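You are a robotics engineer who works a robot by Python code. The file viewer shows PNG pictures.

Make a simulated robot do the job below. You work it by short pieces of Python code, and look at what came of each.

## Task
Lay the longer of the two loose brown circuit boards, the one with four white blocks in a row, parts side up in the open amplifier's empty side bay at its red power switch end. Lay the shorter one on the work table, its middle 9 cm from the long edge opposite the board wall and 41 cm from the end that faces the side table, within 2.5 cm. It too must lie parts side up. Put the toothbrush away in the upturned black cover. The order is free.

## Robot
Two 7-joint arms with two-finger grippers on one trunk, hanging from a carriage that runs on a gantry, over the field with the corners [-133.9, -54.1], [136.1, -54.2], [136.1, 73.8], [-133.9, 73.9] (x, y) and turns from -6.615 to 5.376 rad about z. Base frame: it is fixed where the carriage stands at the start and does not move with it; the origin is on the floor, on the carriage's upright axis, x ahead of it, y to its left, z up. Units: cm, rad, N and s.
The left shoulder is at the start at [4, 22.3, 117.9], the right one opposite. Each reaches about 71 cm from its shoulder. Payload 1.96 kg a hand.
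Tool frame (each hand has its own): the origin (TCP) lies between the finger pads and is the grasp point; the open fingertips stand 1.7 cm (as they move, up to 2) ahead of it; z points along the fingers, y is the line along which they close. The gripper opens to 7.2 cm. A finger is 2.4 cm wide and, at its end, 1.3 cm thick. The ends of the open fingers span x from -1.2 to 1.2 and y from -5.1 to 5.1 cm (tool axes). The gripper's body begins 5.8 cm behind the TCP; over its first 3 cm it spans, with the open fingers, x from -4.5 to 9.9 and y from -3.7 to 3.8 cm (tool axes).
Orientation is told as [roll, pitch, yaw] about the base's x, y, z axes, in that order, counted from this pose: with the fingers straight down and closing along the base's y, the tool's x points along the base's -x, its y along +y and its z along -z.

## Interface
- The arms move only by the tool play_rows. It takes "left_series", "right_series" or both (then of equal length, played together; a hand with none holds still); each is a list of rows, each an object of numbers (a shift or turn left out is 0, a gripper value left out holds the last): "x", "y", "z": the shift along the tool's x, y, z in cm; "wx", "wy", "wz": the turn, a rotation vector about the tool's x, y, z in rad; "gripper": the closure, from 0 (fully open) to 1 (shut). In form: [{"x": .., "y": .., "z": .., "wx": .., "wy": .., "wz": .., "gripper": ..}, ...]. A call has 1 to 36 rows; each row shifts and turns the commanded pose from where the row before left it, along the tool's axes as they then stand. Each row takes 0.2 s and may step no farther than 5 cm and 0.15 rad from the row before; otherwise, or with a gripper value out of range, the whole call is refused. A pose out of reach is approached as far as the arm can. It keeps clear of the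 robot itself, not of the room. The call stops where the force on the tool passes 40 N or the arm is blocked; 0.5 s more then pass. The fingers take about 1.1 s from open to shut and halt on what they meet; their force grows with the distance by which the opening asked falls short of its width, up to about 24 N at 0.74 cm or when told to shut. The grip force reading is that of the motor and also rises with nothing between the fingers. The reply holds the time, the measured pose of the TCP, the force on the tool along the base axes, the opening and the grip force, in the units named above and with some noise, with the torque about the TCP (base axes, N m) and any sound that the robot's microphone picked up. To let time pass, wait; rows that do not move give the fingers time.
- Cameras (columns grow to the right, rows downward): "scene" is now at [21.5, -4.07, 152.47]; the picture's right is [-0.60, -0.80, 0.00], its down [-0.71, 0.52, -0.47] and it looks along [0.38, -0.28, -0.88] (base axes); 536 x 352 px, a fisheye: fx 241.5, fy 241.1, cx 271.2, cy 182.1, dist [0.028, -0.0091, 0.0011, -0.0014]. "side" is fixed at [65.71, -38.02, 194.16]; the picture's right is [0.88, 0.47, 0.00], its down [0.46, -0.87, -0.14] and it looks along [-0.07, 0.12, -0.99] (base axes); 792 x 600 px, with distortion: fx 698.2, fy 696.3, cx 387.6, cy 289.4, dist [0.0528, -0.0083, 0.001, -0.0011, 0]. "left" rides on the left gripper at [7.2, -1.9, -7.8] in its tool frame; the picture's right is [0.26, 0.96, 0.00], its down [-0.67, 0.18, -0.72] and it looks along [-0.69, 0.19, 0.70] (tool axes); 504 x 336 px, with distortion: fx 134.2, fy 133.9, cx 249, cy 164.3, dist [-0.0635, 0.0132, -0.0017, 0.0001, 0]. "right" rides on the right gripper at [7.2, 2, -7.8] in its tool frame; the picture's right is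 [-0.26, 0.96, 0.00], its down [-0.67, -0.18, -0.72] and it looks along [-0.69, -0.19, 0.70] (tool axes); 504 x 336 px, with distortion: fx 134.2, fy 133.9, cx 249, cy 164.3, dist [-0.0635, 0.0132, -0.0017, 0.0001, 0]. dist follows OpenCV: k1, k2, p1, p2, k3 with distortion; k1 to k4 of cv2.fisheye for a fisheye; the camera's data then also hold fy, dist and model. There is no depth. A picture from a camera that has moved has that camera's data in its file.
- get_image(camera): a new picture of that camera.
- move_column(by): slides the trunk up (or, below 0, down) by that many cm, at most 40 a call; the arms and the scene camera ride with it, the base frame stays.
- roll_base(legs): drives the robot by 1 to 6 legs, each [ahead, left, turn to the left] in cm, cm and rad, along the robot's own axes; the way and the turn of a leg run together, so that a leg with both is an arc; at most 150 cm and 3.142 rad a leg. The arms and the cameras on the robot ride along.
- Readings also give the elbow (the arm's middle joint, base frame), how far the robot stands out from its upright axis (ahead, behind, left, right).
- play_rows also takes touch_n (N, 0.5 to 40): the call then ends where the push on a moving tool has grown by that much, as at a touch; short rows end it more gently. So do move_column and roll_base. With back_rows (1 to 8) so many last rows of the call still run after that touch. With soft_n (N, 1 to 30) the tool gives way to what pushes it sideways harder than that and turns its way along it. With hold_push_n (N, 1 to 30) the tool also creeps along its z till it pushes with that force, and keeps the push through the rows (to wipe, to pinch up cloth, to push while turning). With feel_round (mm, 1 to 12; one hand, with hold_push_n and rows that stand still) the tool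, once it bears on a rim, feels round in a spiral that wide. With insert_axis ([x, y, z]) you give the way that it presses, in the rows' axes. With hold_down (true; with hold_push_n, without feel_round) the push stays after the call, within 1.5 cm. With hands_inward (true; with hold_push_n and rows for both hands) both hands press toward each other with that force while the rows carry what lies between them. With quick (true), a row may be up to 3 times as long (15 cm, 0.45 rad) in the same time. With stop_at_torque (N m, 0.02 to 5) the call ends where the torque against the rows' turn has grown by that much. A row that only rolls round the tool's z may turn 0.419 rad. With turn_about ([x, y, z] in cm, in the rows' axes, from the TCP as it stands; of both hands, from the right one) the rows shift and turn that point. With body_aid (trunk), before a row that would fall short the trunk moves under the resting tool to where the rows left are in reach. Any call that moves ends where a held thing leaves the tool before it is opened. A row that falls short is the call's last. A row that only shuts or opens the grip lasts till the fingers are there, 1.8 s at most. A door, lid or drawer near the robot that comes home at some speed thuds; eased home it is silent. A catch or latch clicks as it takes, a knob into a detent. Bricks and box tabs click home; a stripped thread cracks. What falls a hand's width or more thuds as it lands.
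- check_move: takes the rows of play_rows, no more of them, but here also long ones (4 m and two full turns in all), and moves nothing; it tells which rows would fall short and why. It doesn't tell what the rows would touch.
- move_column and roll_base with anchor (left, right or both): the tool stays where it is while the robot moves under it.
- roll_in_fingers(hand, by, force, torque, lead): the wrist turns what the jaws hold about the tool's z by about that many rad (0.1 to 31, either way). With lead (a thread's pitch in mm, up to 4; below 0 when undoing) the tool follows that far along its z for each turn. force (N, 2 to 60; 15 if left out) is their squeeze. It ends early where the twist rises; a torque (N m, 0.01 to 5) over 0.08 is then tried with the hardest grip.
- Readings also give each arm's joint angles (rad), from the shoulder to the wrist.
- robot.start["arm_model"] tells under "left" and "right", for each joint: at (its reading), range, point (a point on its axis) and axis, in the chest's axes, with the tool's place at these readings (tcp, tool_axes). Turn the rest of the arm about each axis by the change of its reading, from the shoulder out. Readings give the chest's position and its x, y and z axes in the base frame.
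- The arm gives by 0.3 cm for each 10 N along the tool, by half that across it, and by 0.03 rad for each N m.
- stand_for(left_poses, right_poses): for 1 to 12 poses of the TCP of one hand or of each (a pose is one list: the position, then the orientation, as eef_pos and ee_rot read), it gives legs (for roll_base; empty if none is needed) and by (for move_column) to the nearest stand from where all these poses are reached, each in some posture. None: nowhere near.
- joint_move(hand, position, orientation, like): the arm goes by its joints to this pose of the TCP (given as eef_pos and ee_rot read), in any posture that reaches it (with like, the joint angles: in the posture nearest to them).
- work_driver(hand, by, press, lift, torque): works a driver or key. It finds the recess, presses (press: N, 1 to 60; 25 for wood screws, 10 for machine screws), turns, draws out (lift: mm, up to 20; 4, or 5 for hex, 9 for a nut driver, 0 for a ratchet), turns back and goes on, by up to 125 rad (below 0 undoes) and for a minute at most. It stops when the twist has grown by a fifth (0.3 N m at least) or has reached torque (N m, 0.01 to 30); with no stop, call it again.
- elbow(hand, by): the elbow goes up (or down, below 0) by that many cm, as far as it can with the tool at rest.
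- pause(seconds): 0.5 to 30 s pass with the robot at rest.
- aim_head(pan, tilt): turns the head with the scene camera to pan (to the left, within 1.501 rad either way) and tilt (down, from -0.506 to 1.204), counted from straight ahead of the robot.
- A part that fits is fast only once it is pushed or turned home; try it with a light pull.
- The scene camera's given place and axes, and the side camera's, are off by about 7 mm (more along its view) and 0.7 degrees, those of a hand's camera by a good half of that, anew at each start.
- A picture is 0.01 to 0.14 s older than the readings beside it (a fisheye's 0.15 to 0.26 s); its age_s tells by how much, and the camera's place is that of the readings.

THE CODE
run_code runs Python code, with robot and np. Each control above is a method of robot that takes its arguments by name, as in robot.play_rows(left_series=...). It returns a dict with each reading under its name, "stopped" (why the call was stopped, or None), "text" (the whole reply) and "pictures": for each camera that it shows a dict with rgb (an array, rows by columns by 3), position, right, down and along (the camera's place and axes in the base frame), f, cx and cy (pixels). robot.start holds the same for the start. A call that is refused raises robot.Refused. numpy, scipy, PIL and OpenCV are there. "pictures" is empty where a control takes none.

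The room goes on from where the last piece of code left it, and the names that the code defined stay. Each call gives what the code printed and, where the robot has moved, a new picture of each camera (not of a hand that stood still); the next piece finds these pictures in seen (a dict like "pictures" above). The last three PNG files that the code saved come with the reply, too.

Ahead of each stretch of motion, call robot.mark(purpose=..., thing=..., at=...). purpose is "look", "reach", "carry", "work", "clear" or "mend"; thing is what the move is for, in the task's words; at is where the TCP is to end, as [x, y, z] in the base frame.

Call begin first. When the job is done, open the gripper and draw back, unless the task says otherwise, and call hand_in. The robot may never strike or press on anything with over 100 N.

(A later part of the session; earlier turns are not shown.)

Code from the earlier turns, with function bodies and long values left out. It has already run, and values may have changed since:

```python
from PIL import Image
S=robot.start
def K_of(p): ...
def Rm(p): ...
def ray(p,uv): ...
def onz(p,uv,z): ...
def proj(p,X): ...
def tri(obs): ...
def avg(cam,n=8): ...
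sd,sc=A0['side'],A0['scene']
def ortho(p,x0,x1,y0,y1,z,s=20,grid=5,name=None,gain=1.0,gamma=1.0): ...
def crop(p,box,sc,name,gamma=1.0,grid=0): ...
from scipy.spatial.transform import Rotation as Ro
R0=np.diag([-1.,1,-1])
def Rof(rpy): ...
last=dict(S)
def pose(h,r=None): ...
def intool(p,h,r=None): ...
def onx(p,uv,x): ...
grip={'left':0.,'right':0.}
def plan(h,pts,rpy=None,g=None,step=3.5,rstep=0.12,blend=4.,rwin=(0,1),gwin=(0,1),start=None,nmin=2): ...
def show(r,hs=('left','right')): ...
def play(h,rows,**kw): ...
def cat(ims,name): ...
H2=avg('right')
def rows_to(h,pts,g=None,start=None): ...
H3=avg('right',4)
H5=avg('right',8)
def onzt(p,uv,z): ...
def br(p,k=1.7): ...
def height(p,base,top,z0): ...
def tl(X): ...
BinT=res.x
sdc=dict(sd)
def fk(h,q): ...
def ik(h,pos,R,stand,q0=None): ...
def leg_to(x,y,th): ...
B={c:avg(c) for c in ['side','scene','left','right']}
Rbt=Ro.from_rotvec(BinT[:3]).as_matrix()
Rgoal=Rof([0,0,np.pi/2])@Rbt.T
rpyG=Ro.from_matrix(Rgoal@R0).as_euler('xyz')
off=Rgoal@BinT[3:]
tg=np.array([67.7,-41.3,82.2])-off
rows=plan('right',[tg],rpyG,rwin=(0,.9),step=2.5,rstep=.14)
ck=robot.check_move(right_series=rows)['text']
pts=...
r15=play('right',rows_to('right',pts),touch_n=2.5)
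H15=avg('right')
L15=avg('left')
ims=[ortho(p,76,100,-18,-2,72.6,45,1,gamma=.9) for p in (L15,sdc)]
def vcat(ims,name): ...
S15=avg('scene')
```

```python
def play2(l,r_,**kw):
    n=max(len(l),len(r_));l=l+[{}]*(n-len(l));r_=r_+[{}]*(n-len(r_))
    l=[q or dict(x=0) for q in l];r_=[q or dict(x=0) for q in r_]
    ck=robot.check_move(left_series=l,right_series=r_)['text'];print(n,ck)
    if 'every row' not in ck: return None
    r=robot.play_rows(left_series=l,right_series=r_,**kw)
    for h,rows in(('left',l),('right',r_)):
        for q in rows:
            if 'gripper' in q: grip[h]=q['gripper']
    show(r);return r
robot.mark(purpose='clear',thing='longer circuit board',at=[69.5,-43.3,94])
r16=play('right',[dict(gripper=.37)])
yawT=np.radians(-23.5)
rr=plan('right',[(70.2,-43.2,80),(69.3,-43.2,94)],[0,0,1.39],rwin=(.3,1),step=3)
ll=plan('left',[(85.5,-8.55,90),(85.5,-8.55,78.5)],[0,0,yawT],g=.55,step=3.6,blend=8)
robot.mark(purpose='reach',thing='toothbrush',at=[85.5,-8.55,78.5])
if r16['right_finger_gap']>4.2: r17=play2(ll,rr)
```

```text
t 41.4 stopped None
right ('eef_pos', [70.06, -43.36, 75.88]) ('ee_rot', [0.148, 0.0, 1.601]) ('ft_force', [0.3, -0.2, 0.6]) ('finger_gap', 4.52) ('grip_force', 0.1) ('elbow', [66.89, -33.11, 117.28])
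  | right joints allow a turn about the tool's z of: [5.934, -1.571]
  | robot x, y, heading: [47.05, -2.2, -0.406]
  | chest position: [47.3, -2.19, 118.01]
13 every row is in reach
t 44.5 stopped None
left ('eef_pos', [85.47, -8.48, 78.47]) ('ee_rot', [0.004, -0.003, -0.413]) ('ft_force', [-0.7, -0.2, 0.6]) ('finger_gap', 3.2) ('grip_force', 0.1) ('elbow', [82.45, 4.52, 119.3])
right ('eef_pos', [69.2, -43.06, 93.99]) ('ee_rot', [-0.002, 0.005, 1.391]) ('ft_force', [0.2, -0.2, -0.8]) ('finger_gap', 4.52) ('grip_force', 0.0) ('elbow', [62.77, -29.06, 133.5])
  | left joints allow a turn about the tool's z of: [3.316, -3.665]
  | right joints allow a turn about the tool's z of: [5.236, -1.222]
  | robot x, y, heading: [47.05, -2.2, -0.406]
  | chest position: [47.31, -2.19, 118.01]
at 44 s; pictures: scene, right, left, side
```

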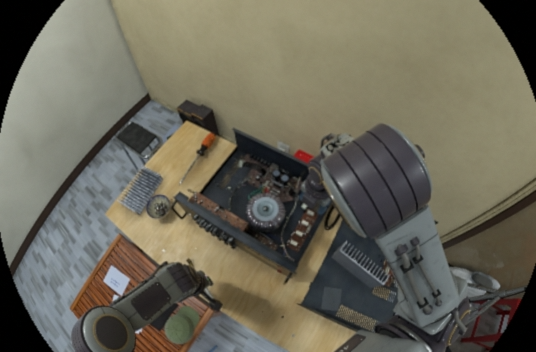

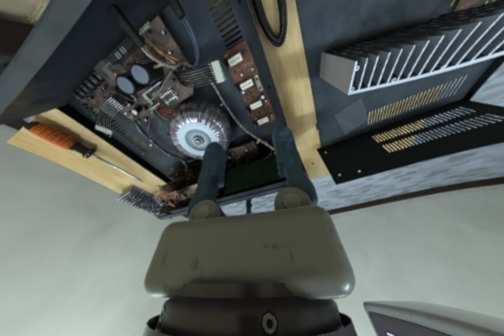

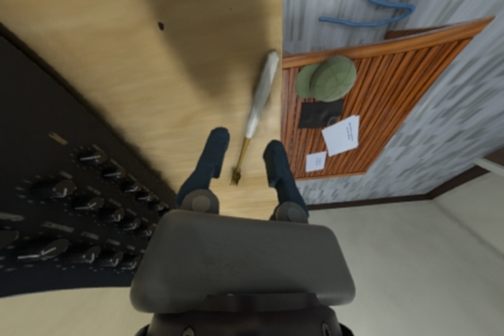

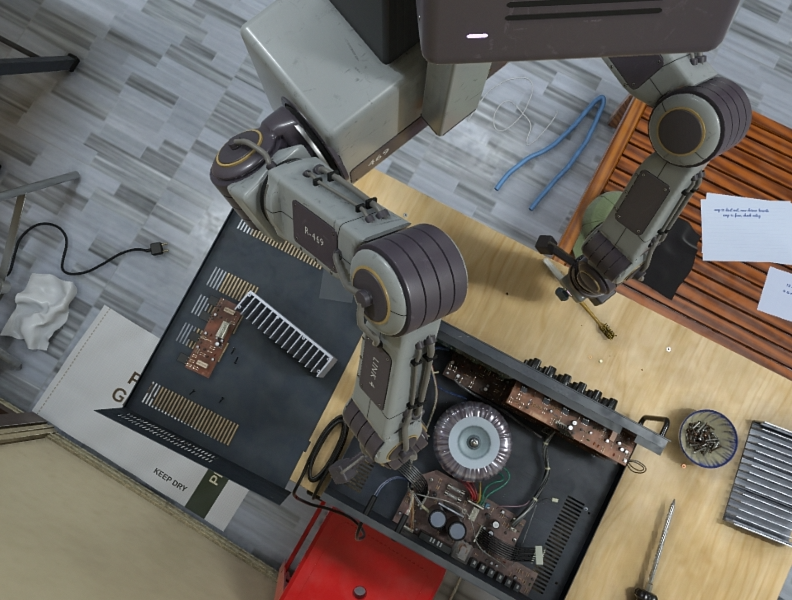

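```python
L17=avg('left');H17=avg('right');S17=avg('scene')
ortho(L17,76,100,-18,-2,72.7,45,1,name='a.png',gamma=.9)
crop(br(L17,1.3),(190,40,310,200),7,'b.png',.8,10)
ortho(H17,58,82,-61,-22,73.5,22,2,name='c.png',gamma=.6)
T17=intool(L17,'left',r17)
print(onx(T17,(221,127),1.0),onx(T17,(274,140),1.0))
```

```text
[ 1.   -2.75  1.98] [1.   1.88 1.88]
at 44 s; pictures: a.png, b.png, c.png
```

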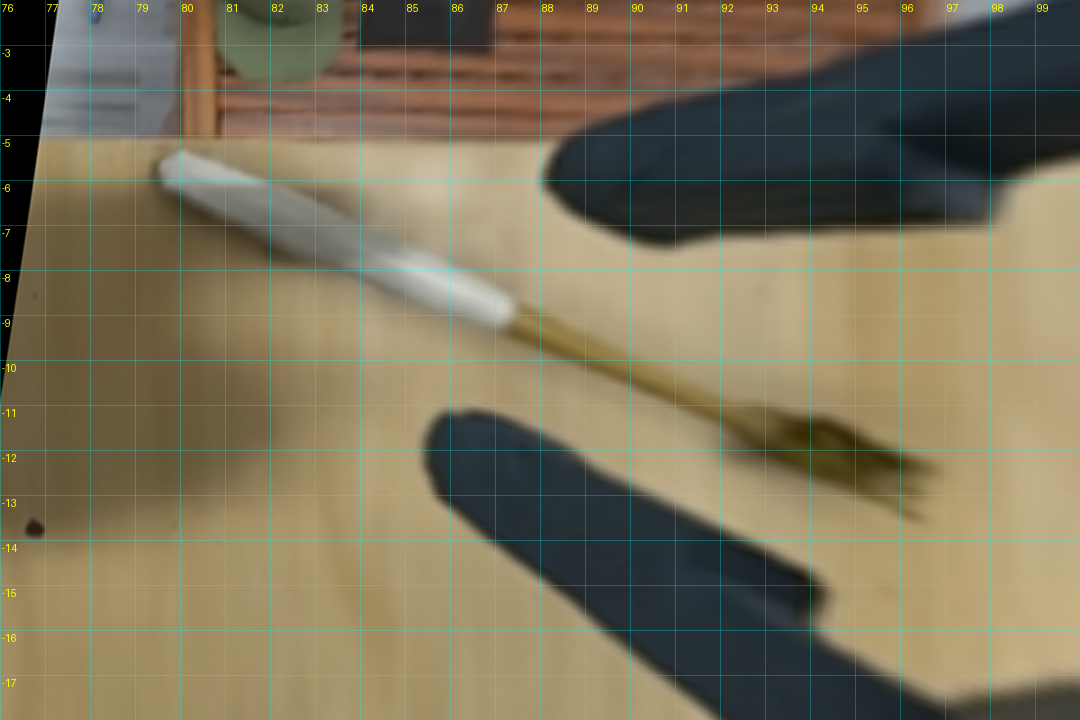

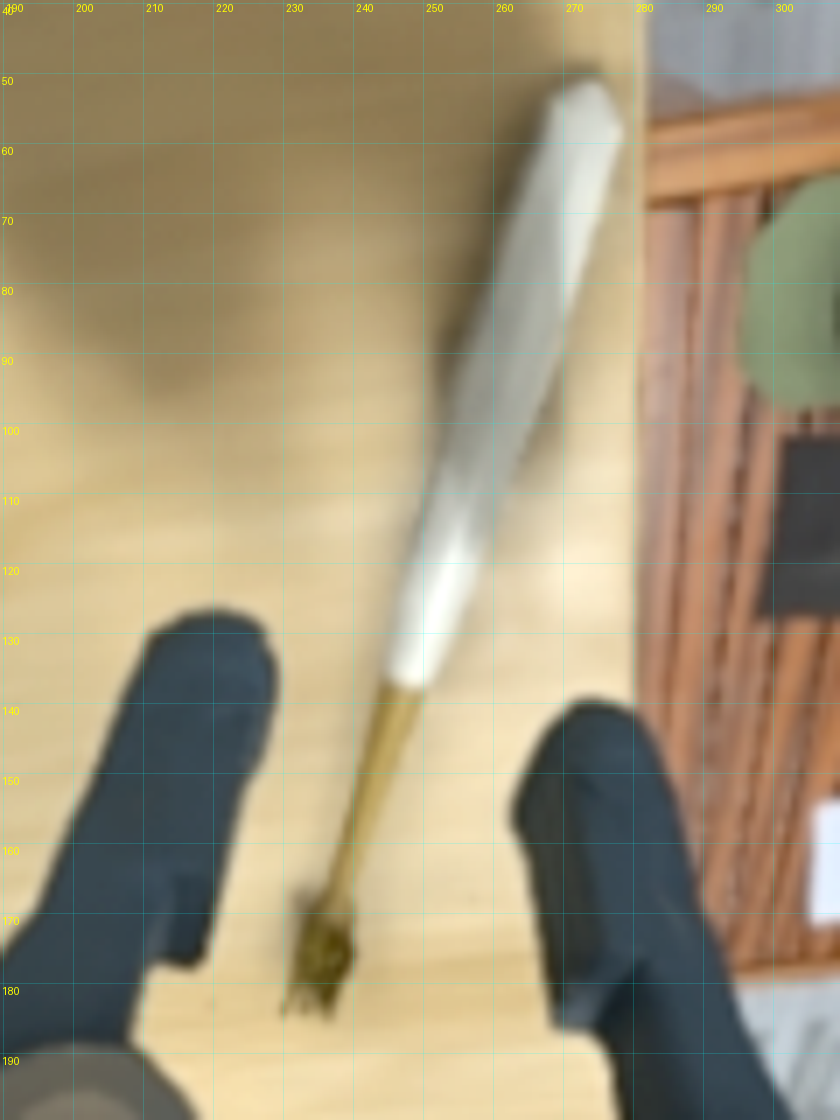

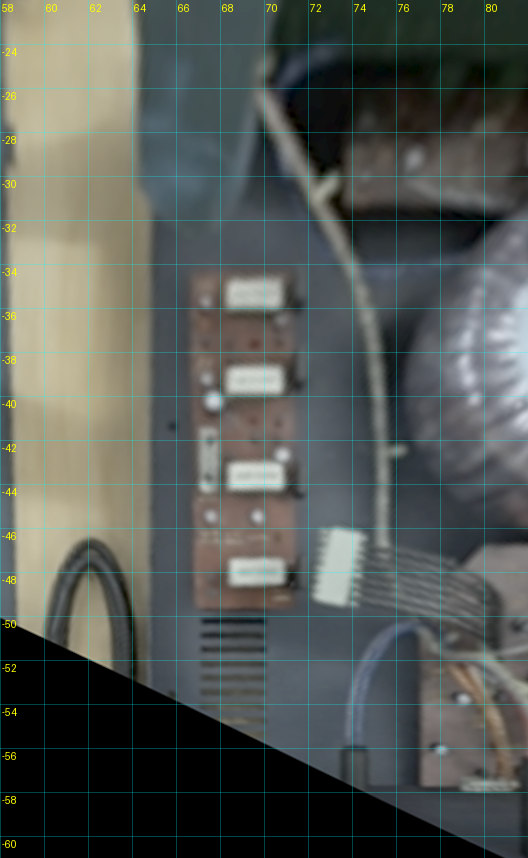

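```python
pts=[(85.6,-8.25,78),(85.75,-7.95,77.2),(85.8,-7.85,76.3),(85.8,-7.85,75.5),(85.8,-7.85,74.9),(85.8,-7.85,74.55)]+[(85.8,-7.85,z) for z in np.arange(74.35,73.3,-.15)]
rows=rows_to('left',pts);rows[1]['gripper']=.62
robot.mark(purpose='reach',thing='toothbrush',at=[85.8,-7.85,74.0])
r18=play('left',rows,touch_n=2.5)
L18=avg('left');crop(br(L18,1.3),(190,60,310,200),7,'b.png',.8,10)
```

```text
t 47.8 stopped stopped in row 12 (left hand): the force on the tool changed by as much as was asked; the commanded pose now lies on the row's line, as far along as the tool got
left ('eef_pos', [85.79, -7.81, 74.08]) ('ee_rot', [0.003, -0.003, -0.413]) ('ft_force', [0.0, -0.1, -0.4]) ('finger_gap', 2.73) ('grip_force', 0.1) ('elbow', [82.51, 3.77, 114.96])
  | left joints allow a turn about the tool's z of: [3.316, -4.189]
  | robot x, y, heading: [47.05, -2.2, -0.406]
  | chest position: [47.31, -2.19, 118.01]
  | stopped in row 12 (left hand): the force on the tool changed by as much as was asked; the commanded pose now lies on the row's line, as far along as the tool got
at 48 s; pictures: scene, left, side, b.png
```

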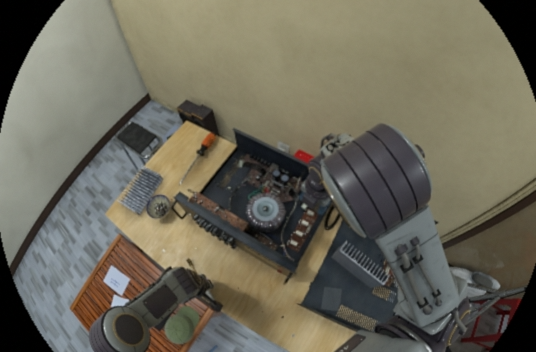

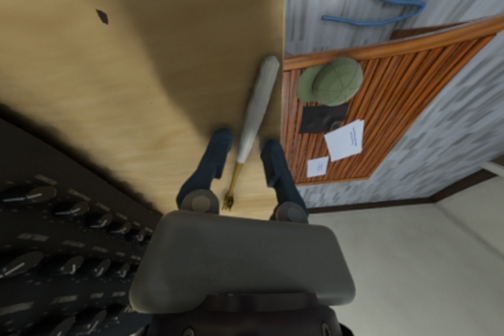

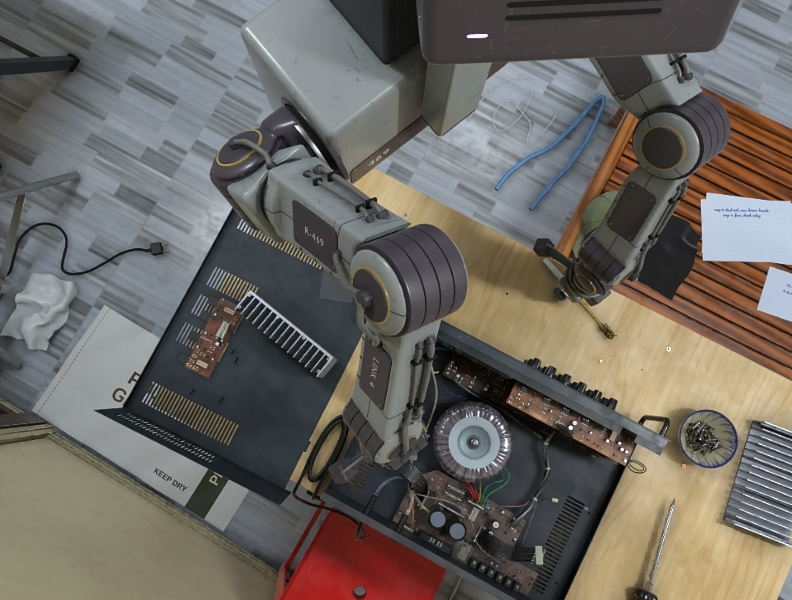

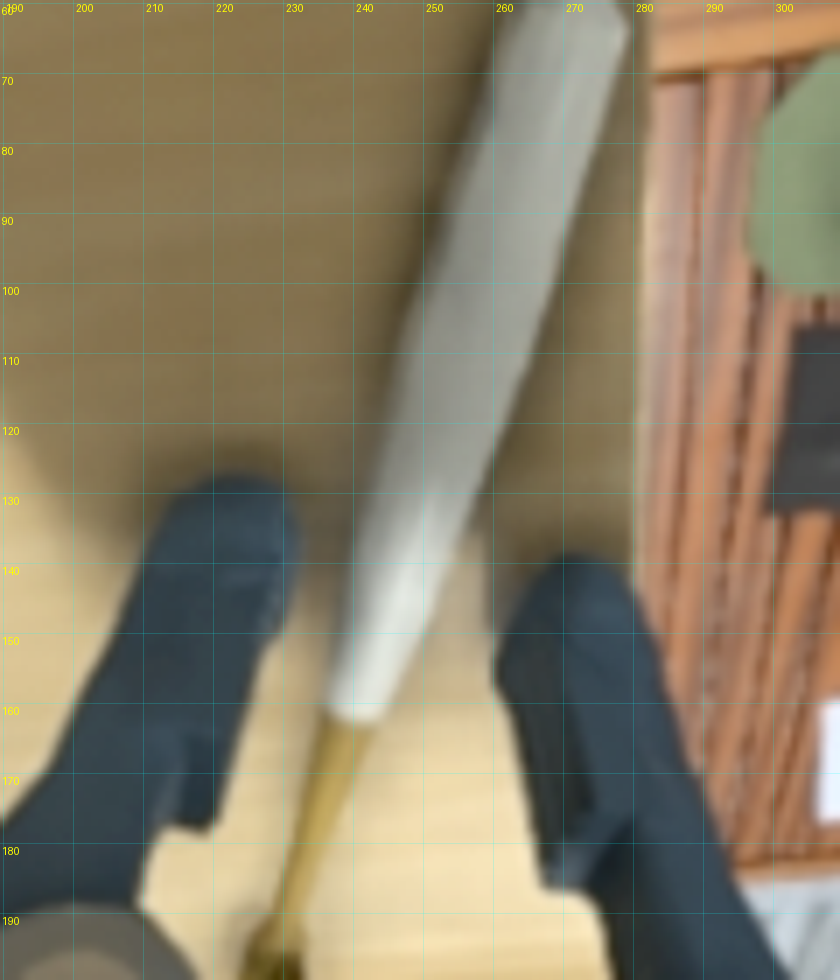

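```python
r19=play('left',[dict(gripper=.73,z=.05),dict(gripper=.84,z=.1),dict(gripper=.95)])
L19=avg('left');crop(br(L19,1.3),(190,60,310,200),7,'b.png',.8,10)
```

```text
t 49.2 stopped None
left ('eef_pos', [85.87, -7.9, 73.8]) ('ee_rot', [0.003, -0.001, -0.413]) ('ft_force', [0.6, -0.3, 0.3]) ('finger_gap', 1.15) ('grip_force', 21.9) ('elbow', [82.56, 3.9, 114.88])
  | left joints allow a turn about the tool's z of: [3.316, -4.189]
  | robot x, y, heading: [47.05, -2.2, -0.406]
  | chest position: [47.31, -2.19, 118.01]
at 49 s; pictures: scene, left, side, b.png
```

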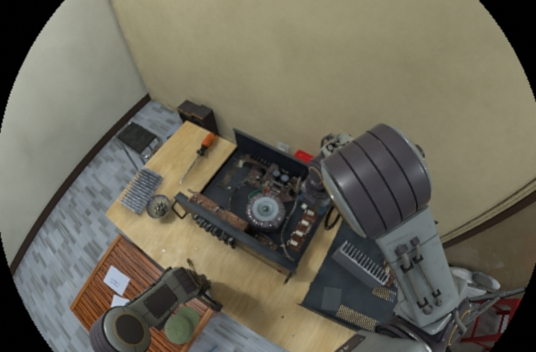

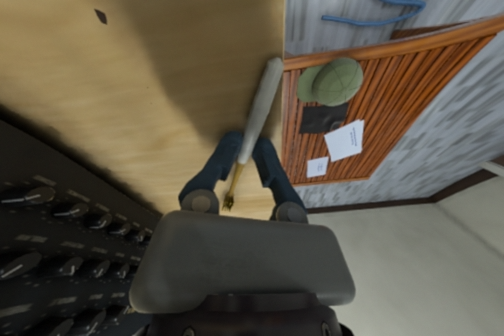

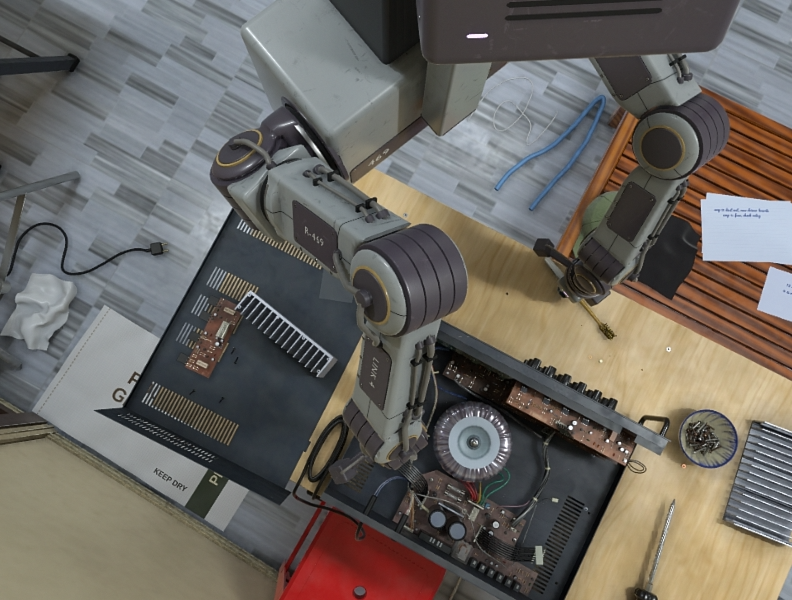

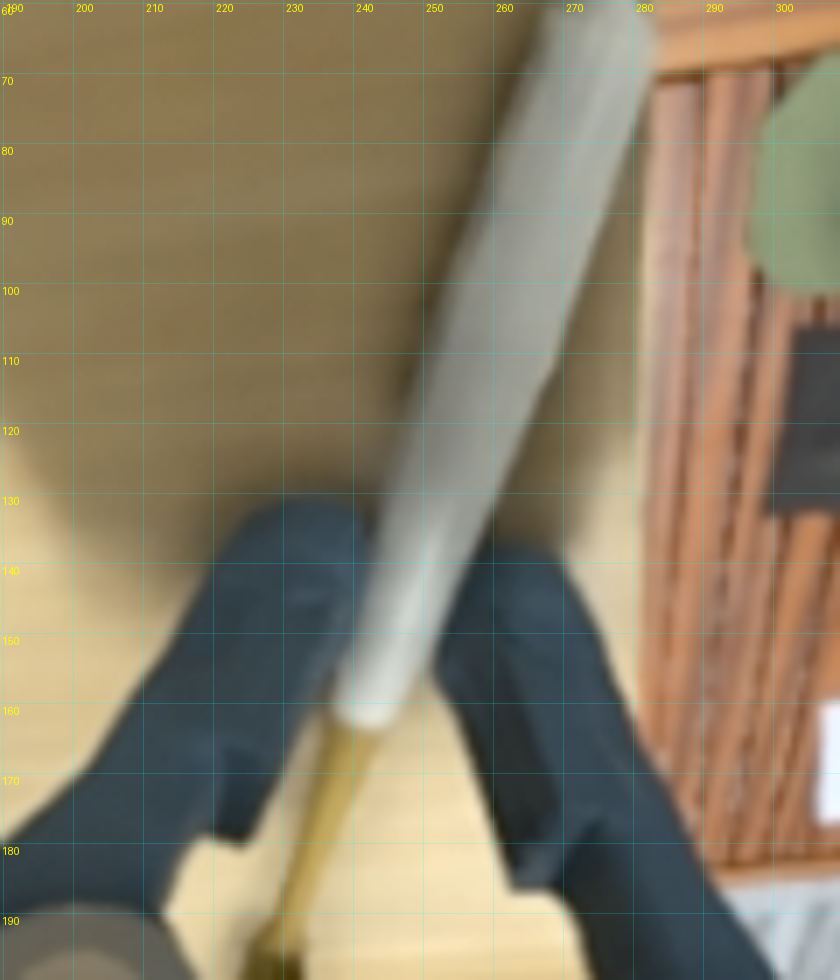

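```python
rows=plan('left',[(85.8,-7.9,82),(78,-10.5,92.5)],None,step=3.2,blend=5)
print(len(rows),robot.check_move(left_series=rows)['text'])
robot.mark(purpose='carry',thing='toothbrush',at=[37.2,-30,74])
r20=play('left',rows)
if r20['stopped'] is None and r20['left_grip_force']>12:
    x0,y0,h0=last['robot x, y, heading']
    rel=Ro.from_euler('z',-h0).apply(np.array(last['left_eef_pos'])-[x0,y0,0])
    st=np.array([37.2,-29.8,0])-Ro.from_euler('z',-.2).apply(rel);print(st)
    r21=robot.roll_base(legs=[leg_to(st[0],st[1],-.2)]);show(r21)
```

```text
9 every row is in reach
t 51.5 stopped None
left ('eef_pos', [78.01, -10.34, 92.53]) ('ee_rot', [0.003, -0.001, -0.413]) ('ft_force', [0.3, 1.1, 0.1]) ('finger_gap', 1.15) ('grip_force', 21.8) ('elbow', [79.68, 5.31, 130.65])
  | left joints allow a turn about the tool's z of: [3.316, -2.793]
  | robot x, y, heading: [47.05, -2.2, -0.406]
  | chest position: [47.31, -2.19, 118.01]
[  5.23 -28.16 -92.53]
t 54.5 stopped None
left ('eef_pos', [37.01, -30.02, 92.41]) ('ee_rot', [0.002, -0.002, -0.199]) ('ft_force', [0.6, 0.5, 0.5]) ('finger_gap', 1.15) ('grip_force', 22.2) ('elbow', [35.15, -14.05, 130.6])
right ('eef_pos', [35.28, -63.93, 94.0]) ('ee_rot', [-0.003, 0.003, 1.604]) ('ft_force', [0.3, -0.2, -0.5]) ('finger_gap', 4.52) ('grip_force', 0.0) ('elbow', [25.82, -51.69, 133.59])
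  | robot x, y, heading: [4.99, -28.56, -0.19]
  | chest position: [5.27, -28.66, 118.06]
at 54 s; pictures: scene, right, left, side
```

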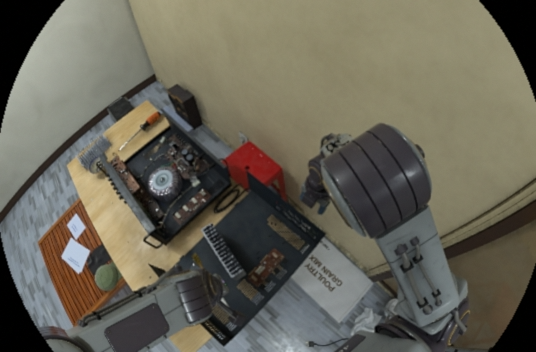

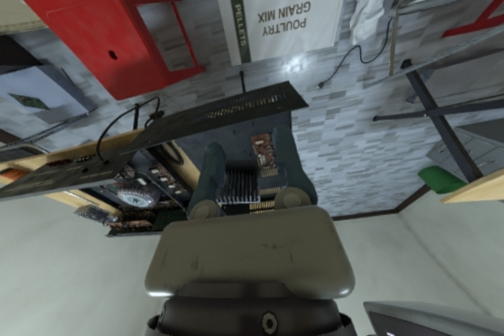

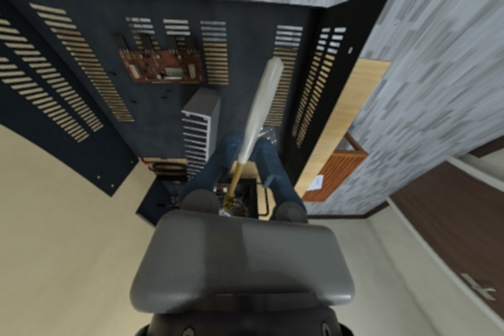

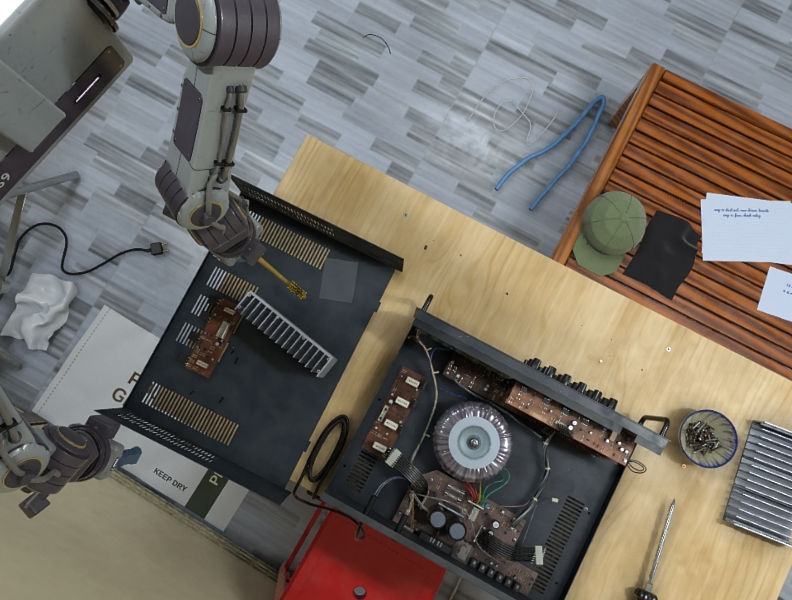

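```python
C={c:avg(c) for c in ['side','scene','left','right']}
crop(br(C['right'],1.3),(0,0,504,260),3,None,.7).rotate(180).save('a.png')
cat([ortho(p,24,56,-56,-16,72.3,24,2,gamma=.6) for p in (C['left'],C['right'])],'b.png')
crop(br(C['left'],1.5),(105,20,235,110),11,'c.png',.7,10)
for z in (60,72): print(z,onz(C['right'],[(440,200),(503,168),(503,198)],z))
print(onz(C['right'],[(376,119),(406,65)],0))
```

```text
60 [[ -74.39   33.6    60.  ]
 [ -73.62    0.55   60.  ]
 [-105.1    36.59   60.  ]]
72 [[-43.39   3.54  72.  ]
 [-42.84 -20.02  72.  ]
 [-65.28   5.67  72.  ]]
[[-57.82   1.28   0.  ]
 [-61.03 -35.84   0.  ]]
at 54 s; pictures: a.png, b.png, c.png
```

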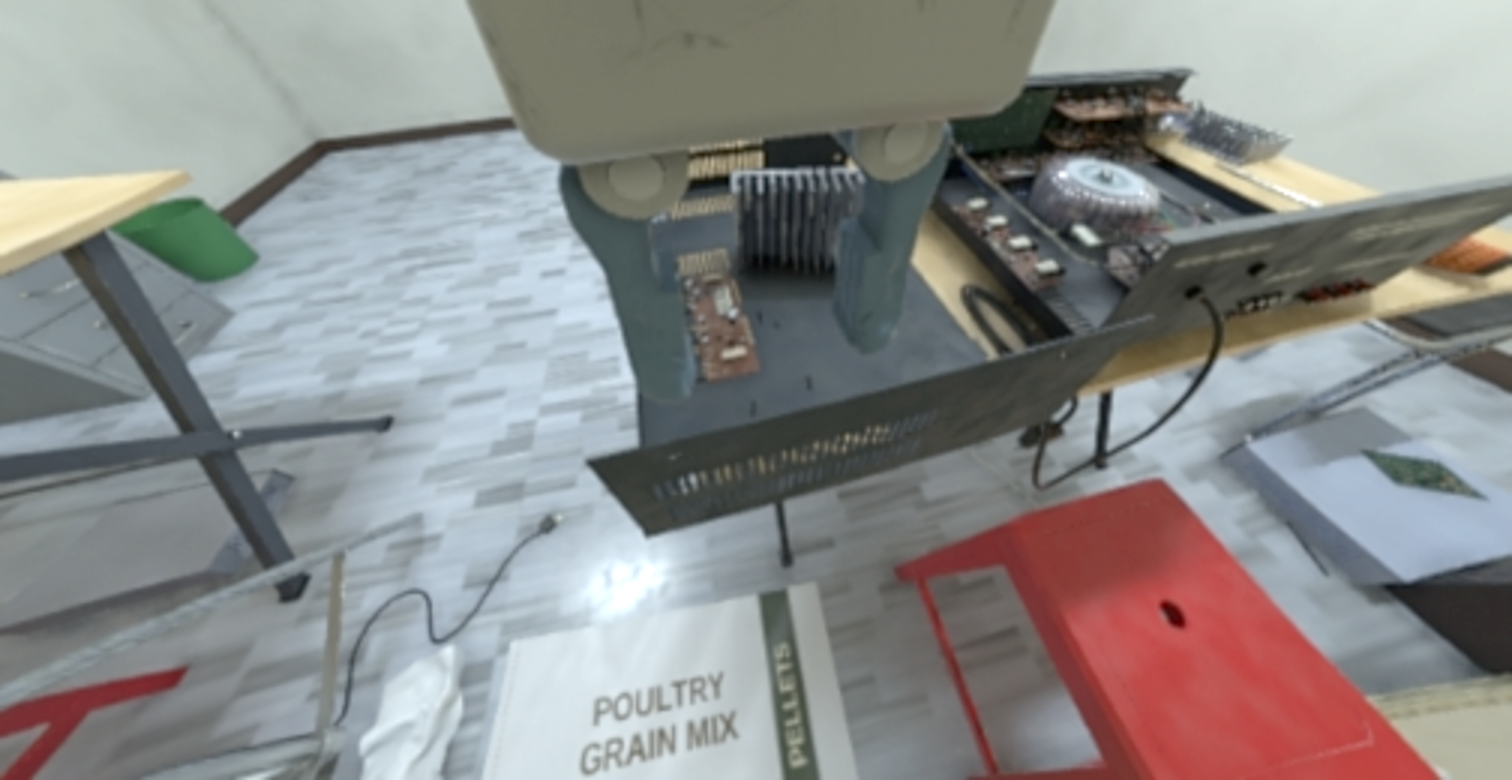

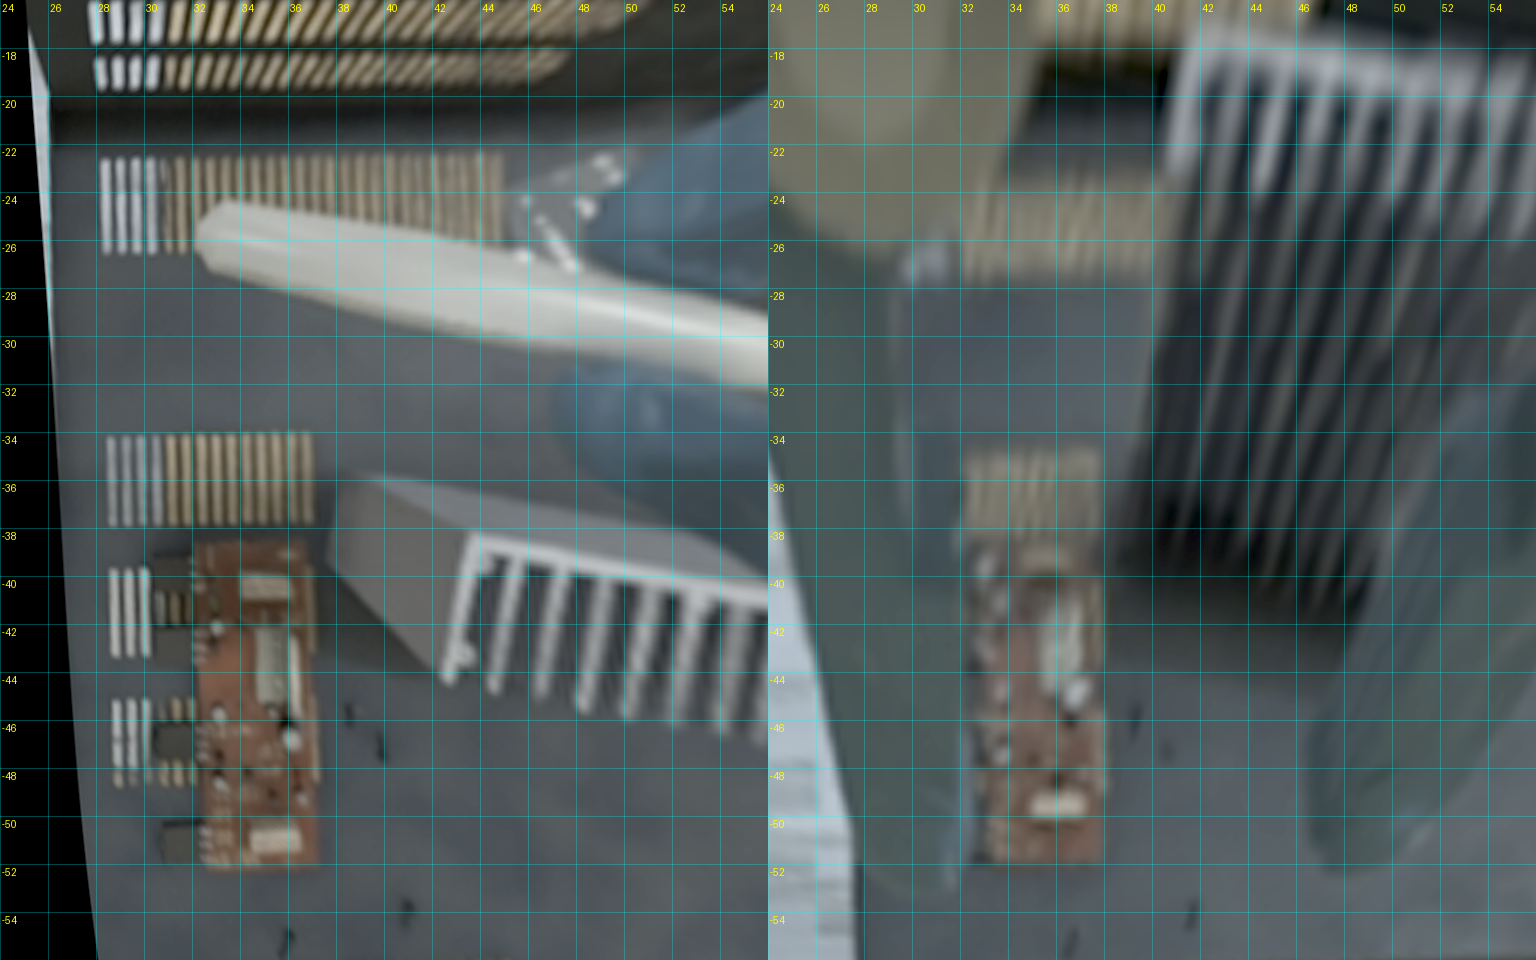

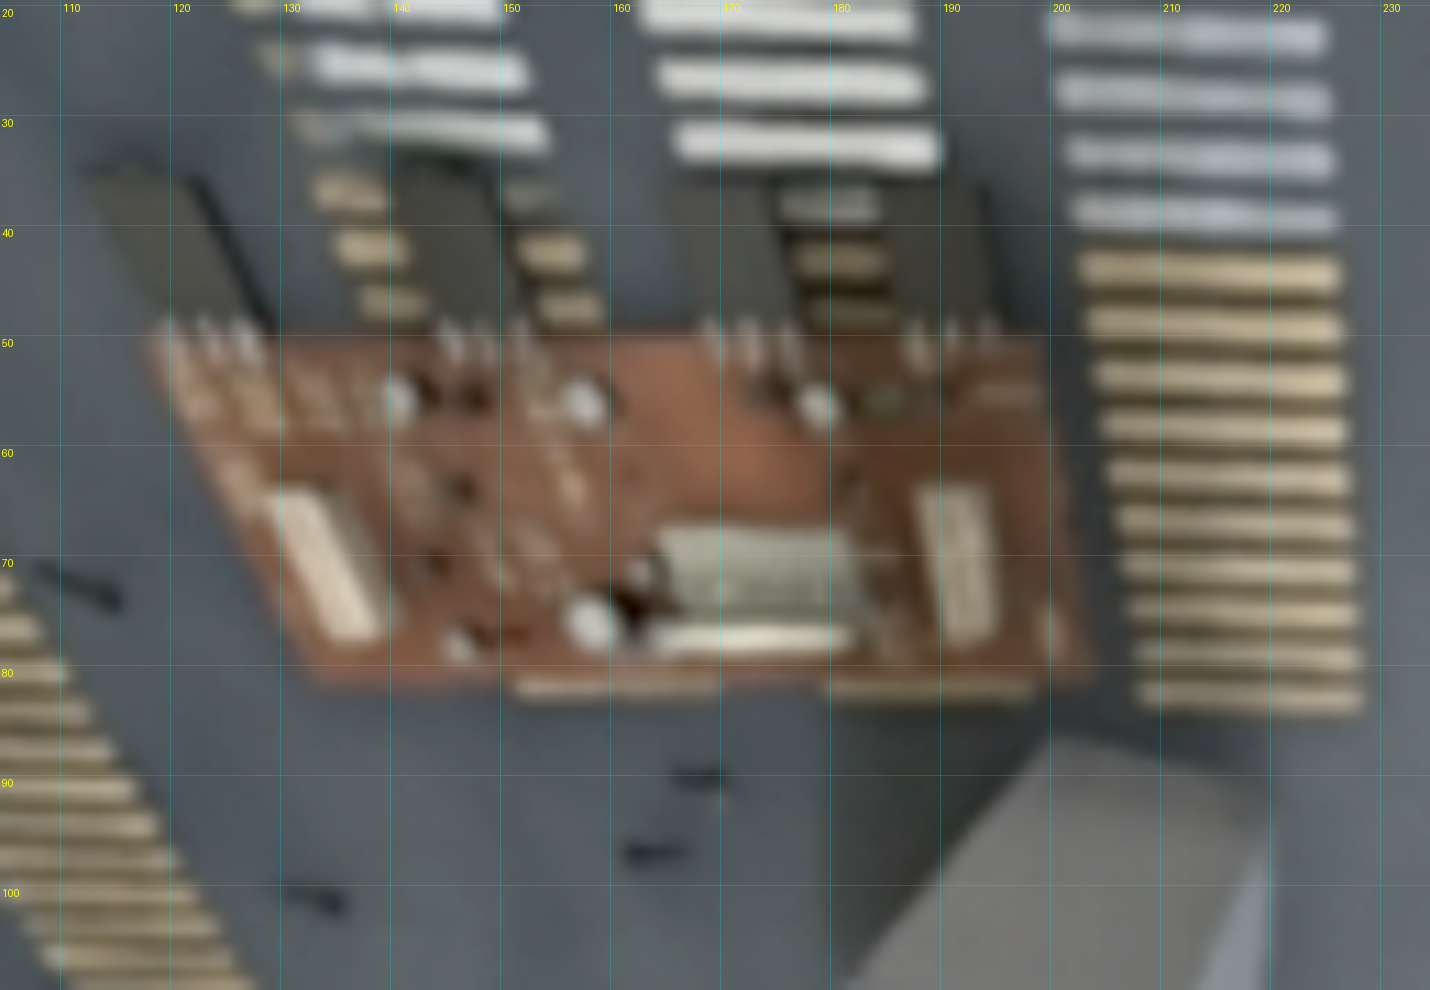

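```python
Sb=B['scene']
a=tri([(sc,(177.5,66)),(Sb,(117.5,136))]);b=tri([(sc,(196.5,58.7)),(Sb,(131.3,121))]);print(a,b)
zz=(a[0][2]+b[0][2])/2;print(onz(Sb,[(117.5,136),(131.3,121),(157,135.5),(140.8,153.3)],zz))
cat([crop(br(Sb,1.3),(105,108,175,185),12,None,.8),crop(br(C['right'],1.3),(0,50,130,190),6,None,.7).rotate(180)],'a.png')
print('slat',tri([(sc,(149.5,134)),(Sb,(120,234))]))
# short board connector
CL=C['left']
print('low wall',tri([(H5,(149.5,172.5)),(CL,(180.5,67.5))]),tri([(H5,(136.5,180.3)),(CL,(164,67.5))]))
print('tab',tri([(H5,(158,186)),(CL,(181.5,77.5))]),tri([(H5,(142.5,191.5)),(CL,(163.5,77.5))]))
print('bigcap',tri([(H5,(135.5,193.5)),(CL,(158.3,76.3))]))
print('caps',tri([(H5,(136.5,165.5)),(CL,(179,56.5))]),tri([(H5,(118.3,174.8)),(CL,(157.7,56.3))]))
print('corner',tri([(H5,(190,173)),(CL,(204.5,82))]),tri([(H5,(153.5,143.7)),(CL,(199,50))]))
print('blocks',tri([(H5,(172,178.3)),(CL,(195.3,78))]),tri([(H5,(102.7,192.8)),(CL,(128.5,64))]))
cat([crop(br(H3,1.5),(105,150,185,200),11,None,.7,10),crop(br(H2,1.5),(115,135,195,185),11,None,.7,10)],'b.png')
crop(br(L15,1.5),(0,0,200,170),6,'c.png',.7,10)
```

```text
(array([207.37, -43.25,  39.94]), [array([ 0.7, -0.2]), array([-0.6,  0.5])]) (array([214.75, -61.94,  34.32]), [array([-1. ,  0.3]), array([ 1. , -0.8])])
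[[210.79 -44.55  37.13]
 [211.42 -59.86  37.13]
 [180.29 -59.81  37.13]
 [180.2  -43.5   37.13]]
slat (array([158.58,   3.91,  29.32]), [array([-0.2,  0. ]), array([ 0.2, -0.1])])
low wall (array([ 34.7 , -42.23,  72.43]), [array([-1. , -0.5]), array([0.4, 0.7])]) (array([ 34.91, -45.13,  72.45]), [array([-2. , -0.9]), array([0.8, 1.5])])
tab (array([ 36.11, -42.03,  73.37]), [array([-1.7, -0.7]), array([0.7, 1.1])]) (array([ 36.32, -45.39,  73.15]), [array([-1.9, -0.8]), array([0.9, 1.4])])
bigcap (array([ 36.06, -46.12,  73.44]), [array([-1.7, -0.7]), array([0.8, 1.2])])
caps (array([ 33.09, -41.89,  72.85]), [array([-1.4, -0.8]), array([0.4, 1. ])]) (array([ 33.21, -45.47,  72.82]), [array([-1.5, -0.7]), array([0.5, 1.1])])
corner (array([ 36.96, -38.44,  72.01]), [array([-1.1, -0.5]), array([0.5, 0.7])]) (array([ 32.16, -38.64,  72.07]), [array([-1.4, -0.9]), array([0.3, 1. ])])
blocks (array([ 36.06, -39.73,  73.06]), [array([-0.7, -0.3]), array([0.3, 0.5])]) (array([ 34.4 , -50.69,  73.26]), [array([-1.4, -0.6]), array([0.7, 1.1])])
at 54 s; pictures: a.png, b.png, c.png
```

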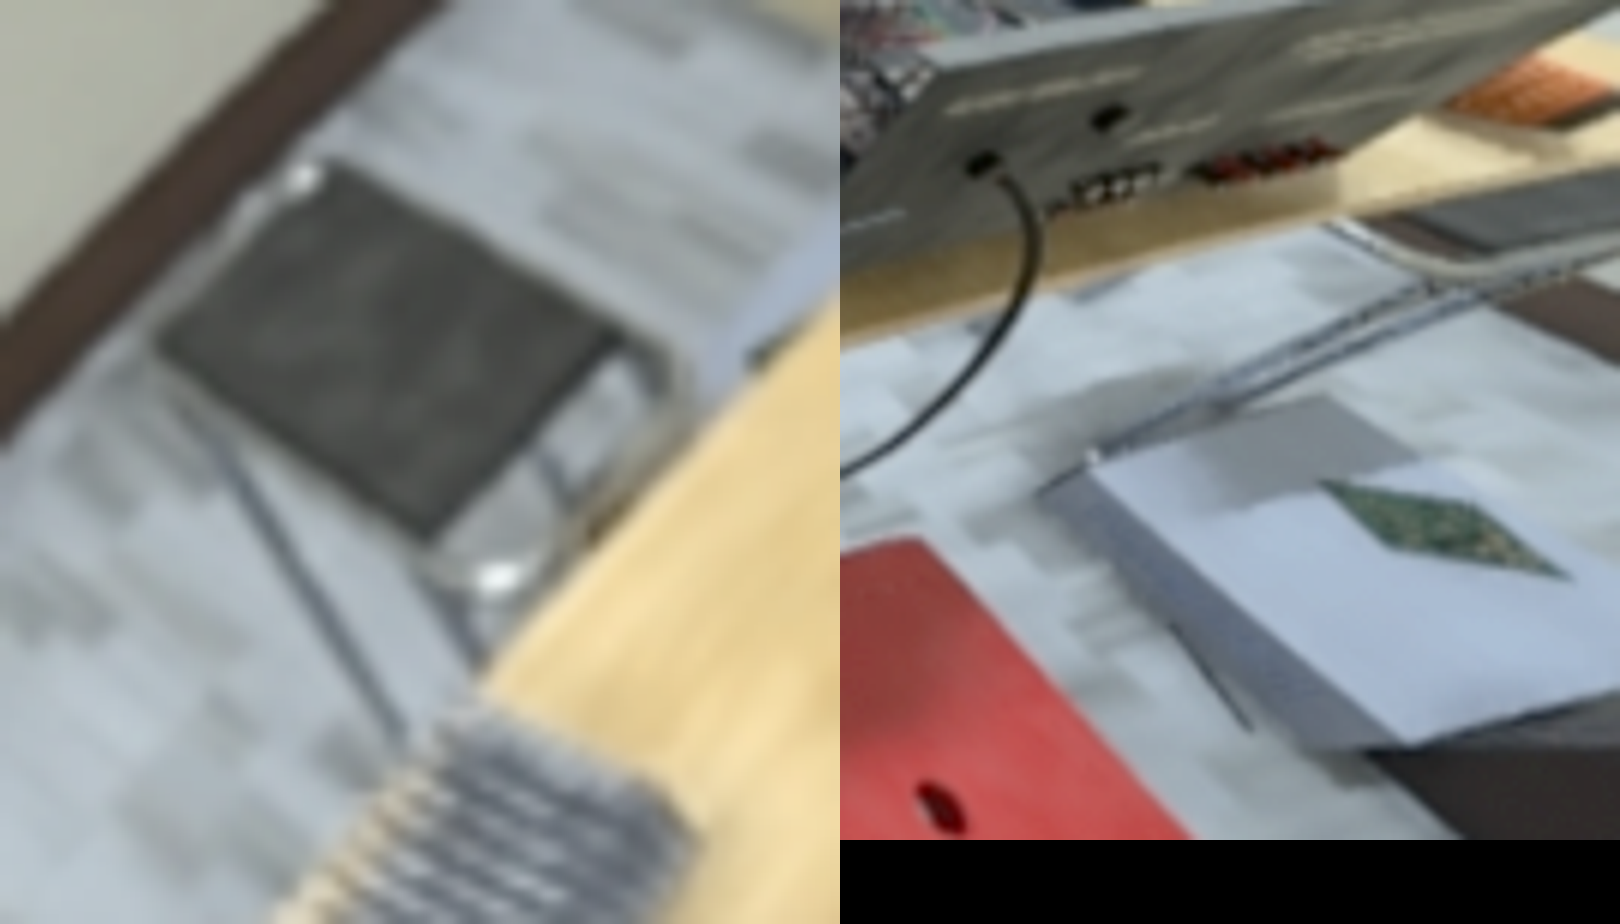

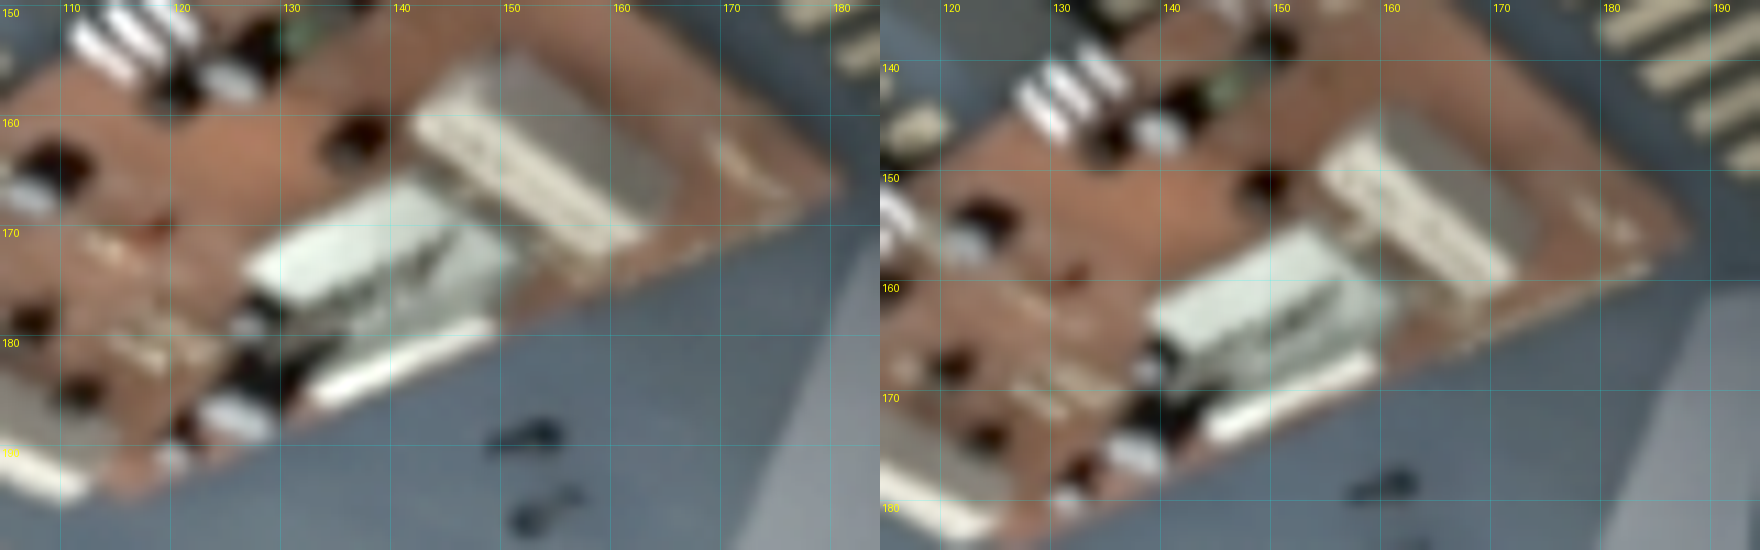

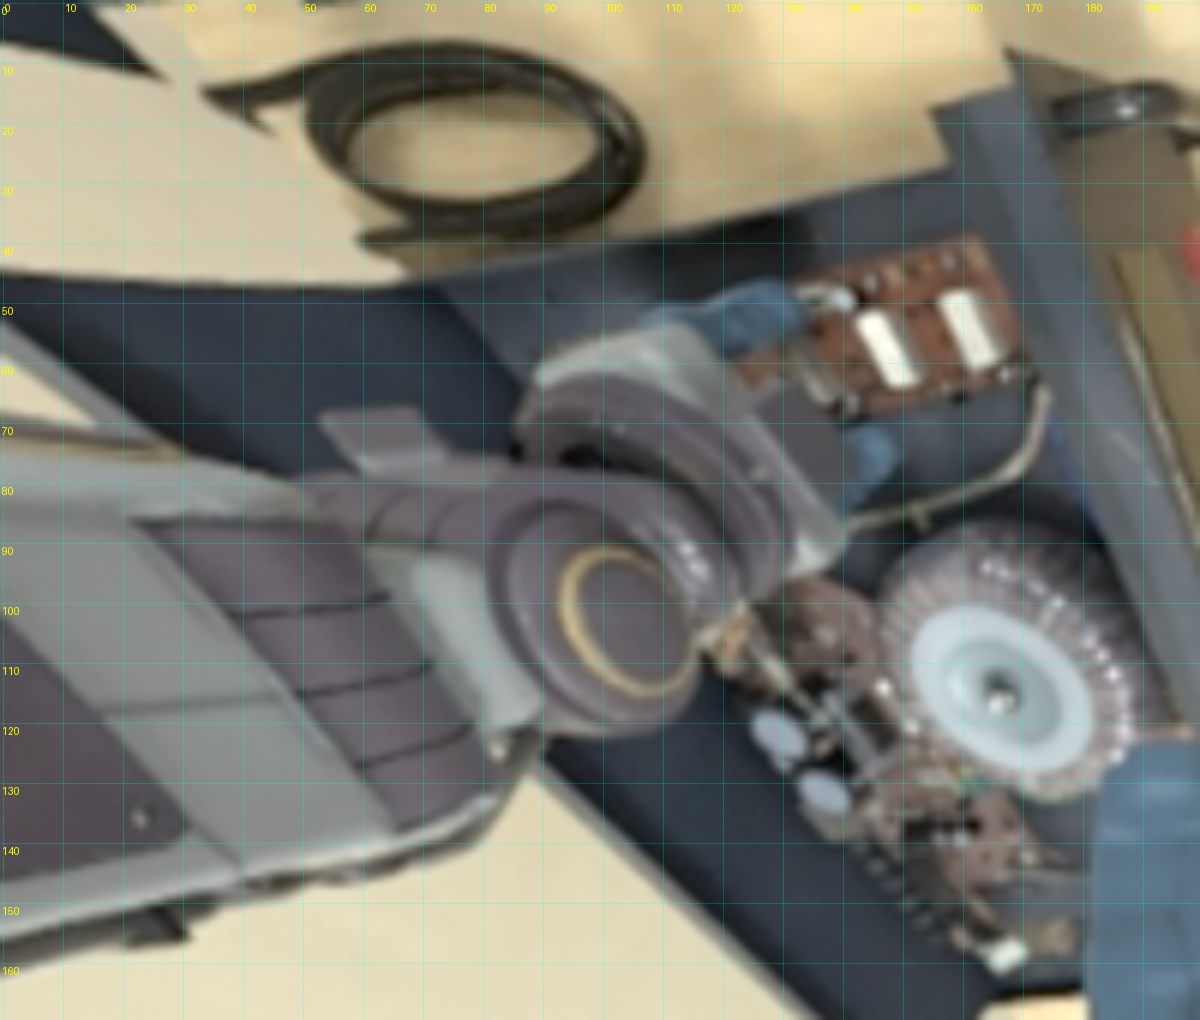

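```python
Ts=intool(sdc,'right',S);TL=intool(L15,'right',r15)
print([onx(Ts,uv,-4.5) for uv in [(158,176.3),(145.5,197.5),(148,168.5),(137,188)]])
print([onx(TL,uv,-4.5) for uv in [(131,63),(142,73.5),(124,68.5),(136,84)]])
print(tri([(Ts,(158,176.3)),(TL,(131,63))]),tri([(Ts,(145.5,197.5)),(TL,(142,75))]))
robot.mark(purpose='carry',thing='toothbrush',at=[37.6,-29.9,73.95])
rows=plan('left',[(37.6,-29.9,76)],None,step=3.2)
print(robot.check_move(left_series=rows)['text'])
r22=play('left',rows)
if r22['stopped'] is None:
    r23=play('left',[dict(z=v) for v in (.5,.45,.35,.25,.2,.15,.15,.15,.15,.15)],touch_n=2.0)
```

```text
[array([-4.5 ,  0.7 , -6.44]), array([-4.5 , -2.22, -6.38]), array([-4.5 ,  0.58, -9.72]), array([-4.5 , -1.96, -9.55])]
[array([-4.5 ,  2.18, -6.51]), array([-4.5 , -0.16, -5.51]), array([-4.5 ,  2.09, -9.29]), array([-4.5 , -0.8 , -9.29])]
(array([-2.91,  1.42, -3.77]), [array([-1.2, -4.4]), array([3.1, 1.4])]) (array([-2.1 , -1.51, -1.92]), [array([-1.5, -4. ]), array([2.5, 0.9])])
every row is in reach
t 56.4 stopped None
left ('eef_pos', [37.42, -30.05, 75.9]) ('ee_rot', [0.002, -0.002, -0.201]) ('ft_force', [-0.2, 0.7, 0.0]) ('finger_gap', 1.15) ('grip_force', 22.0) ('elbow', [37.06, -18.59, 117.41])
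  | left joints allow a turn about the tool's z of: [3.316, -3.491]
  | robot x, y, heading: [4.96, -28.58, -0.19]
  | chest position: [5.19, -28.65, 117.91]
t 58.6 stopped stopped in row 8 (left hand): the force on the tool changed by as much as was asked; the commanded pose now lies on the row's line, as far along as the tool got
left ('eef_pos', [37.49, -29.94, 73.98]) ('ee_rot', [0.002, 0.0, -0.201]) ('ft_force', [0.0, -0.1, 1.3]) ('finger_gap', 1.15) ('grip_force', 22.4) ('elbow', [37.0, -18.51, 115.83])
  | left joints allow a turn about the tool's z of: [3.316, -3.665]
  | robot x, y, heading: [4.96, -28.58, -0.19]
  | chest position: [5.2, -28.65, 117.9]
  | stopped in row 8 (left hand): the force on the tool changed by as much as was asked; the commanded pose now lies on the row's line, as far along as the tool got
at 59 s; pictures: scene, left, side
```

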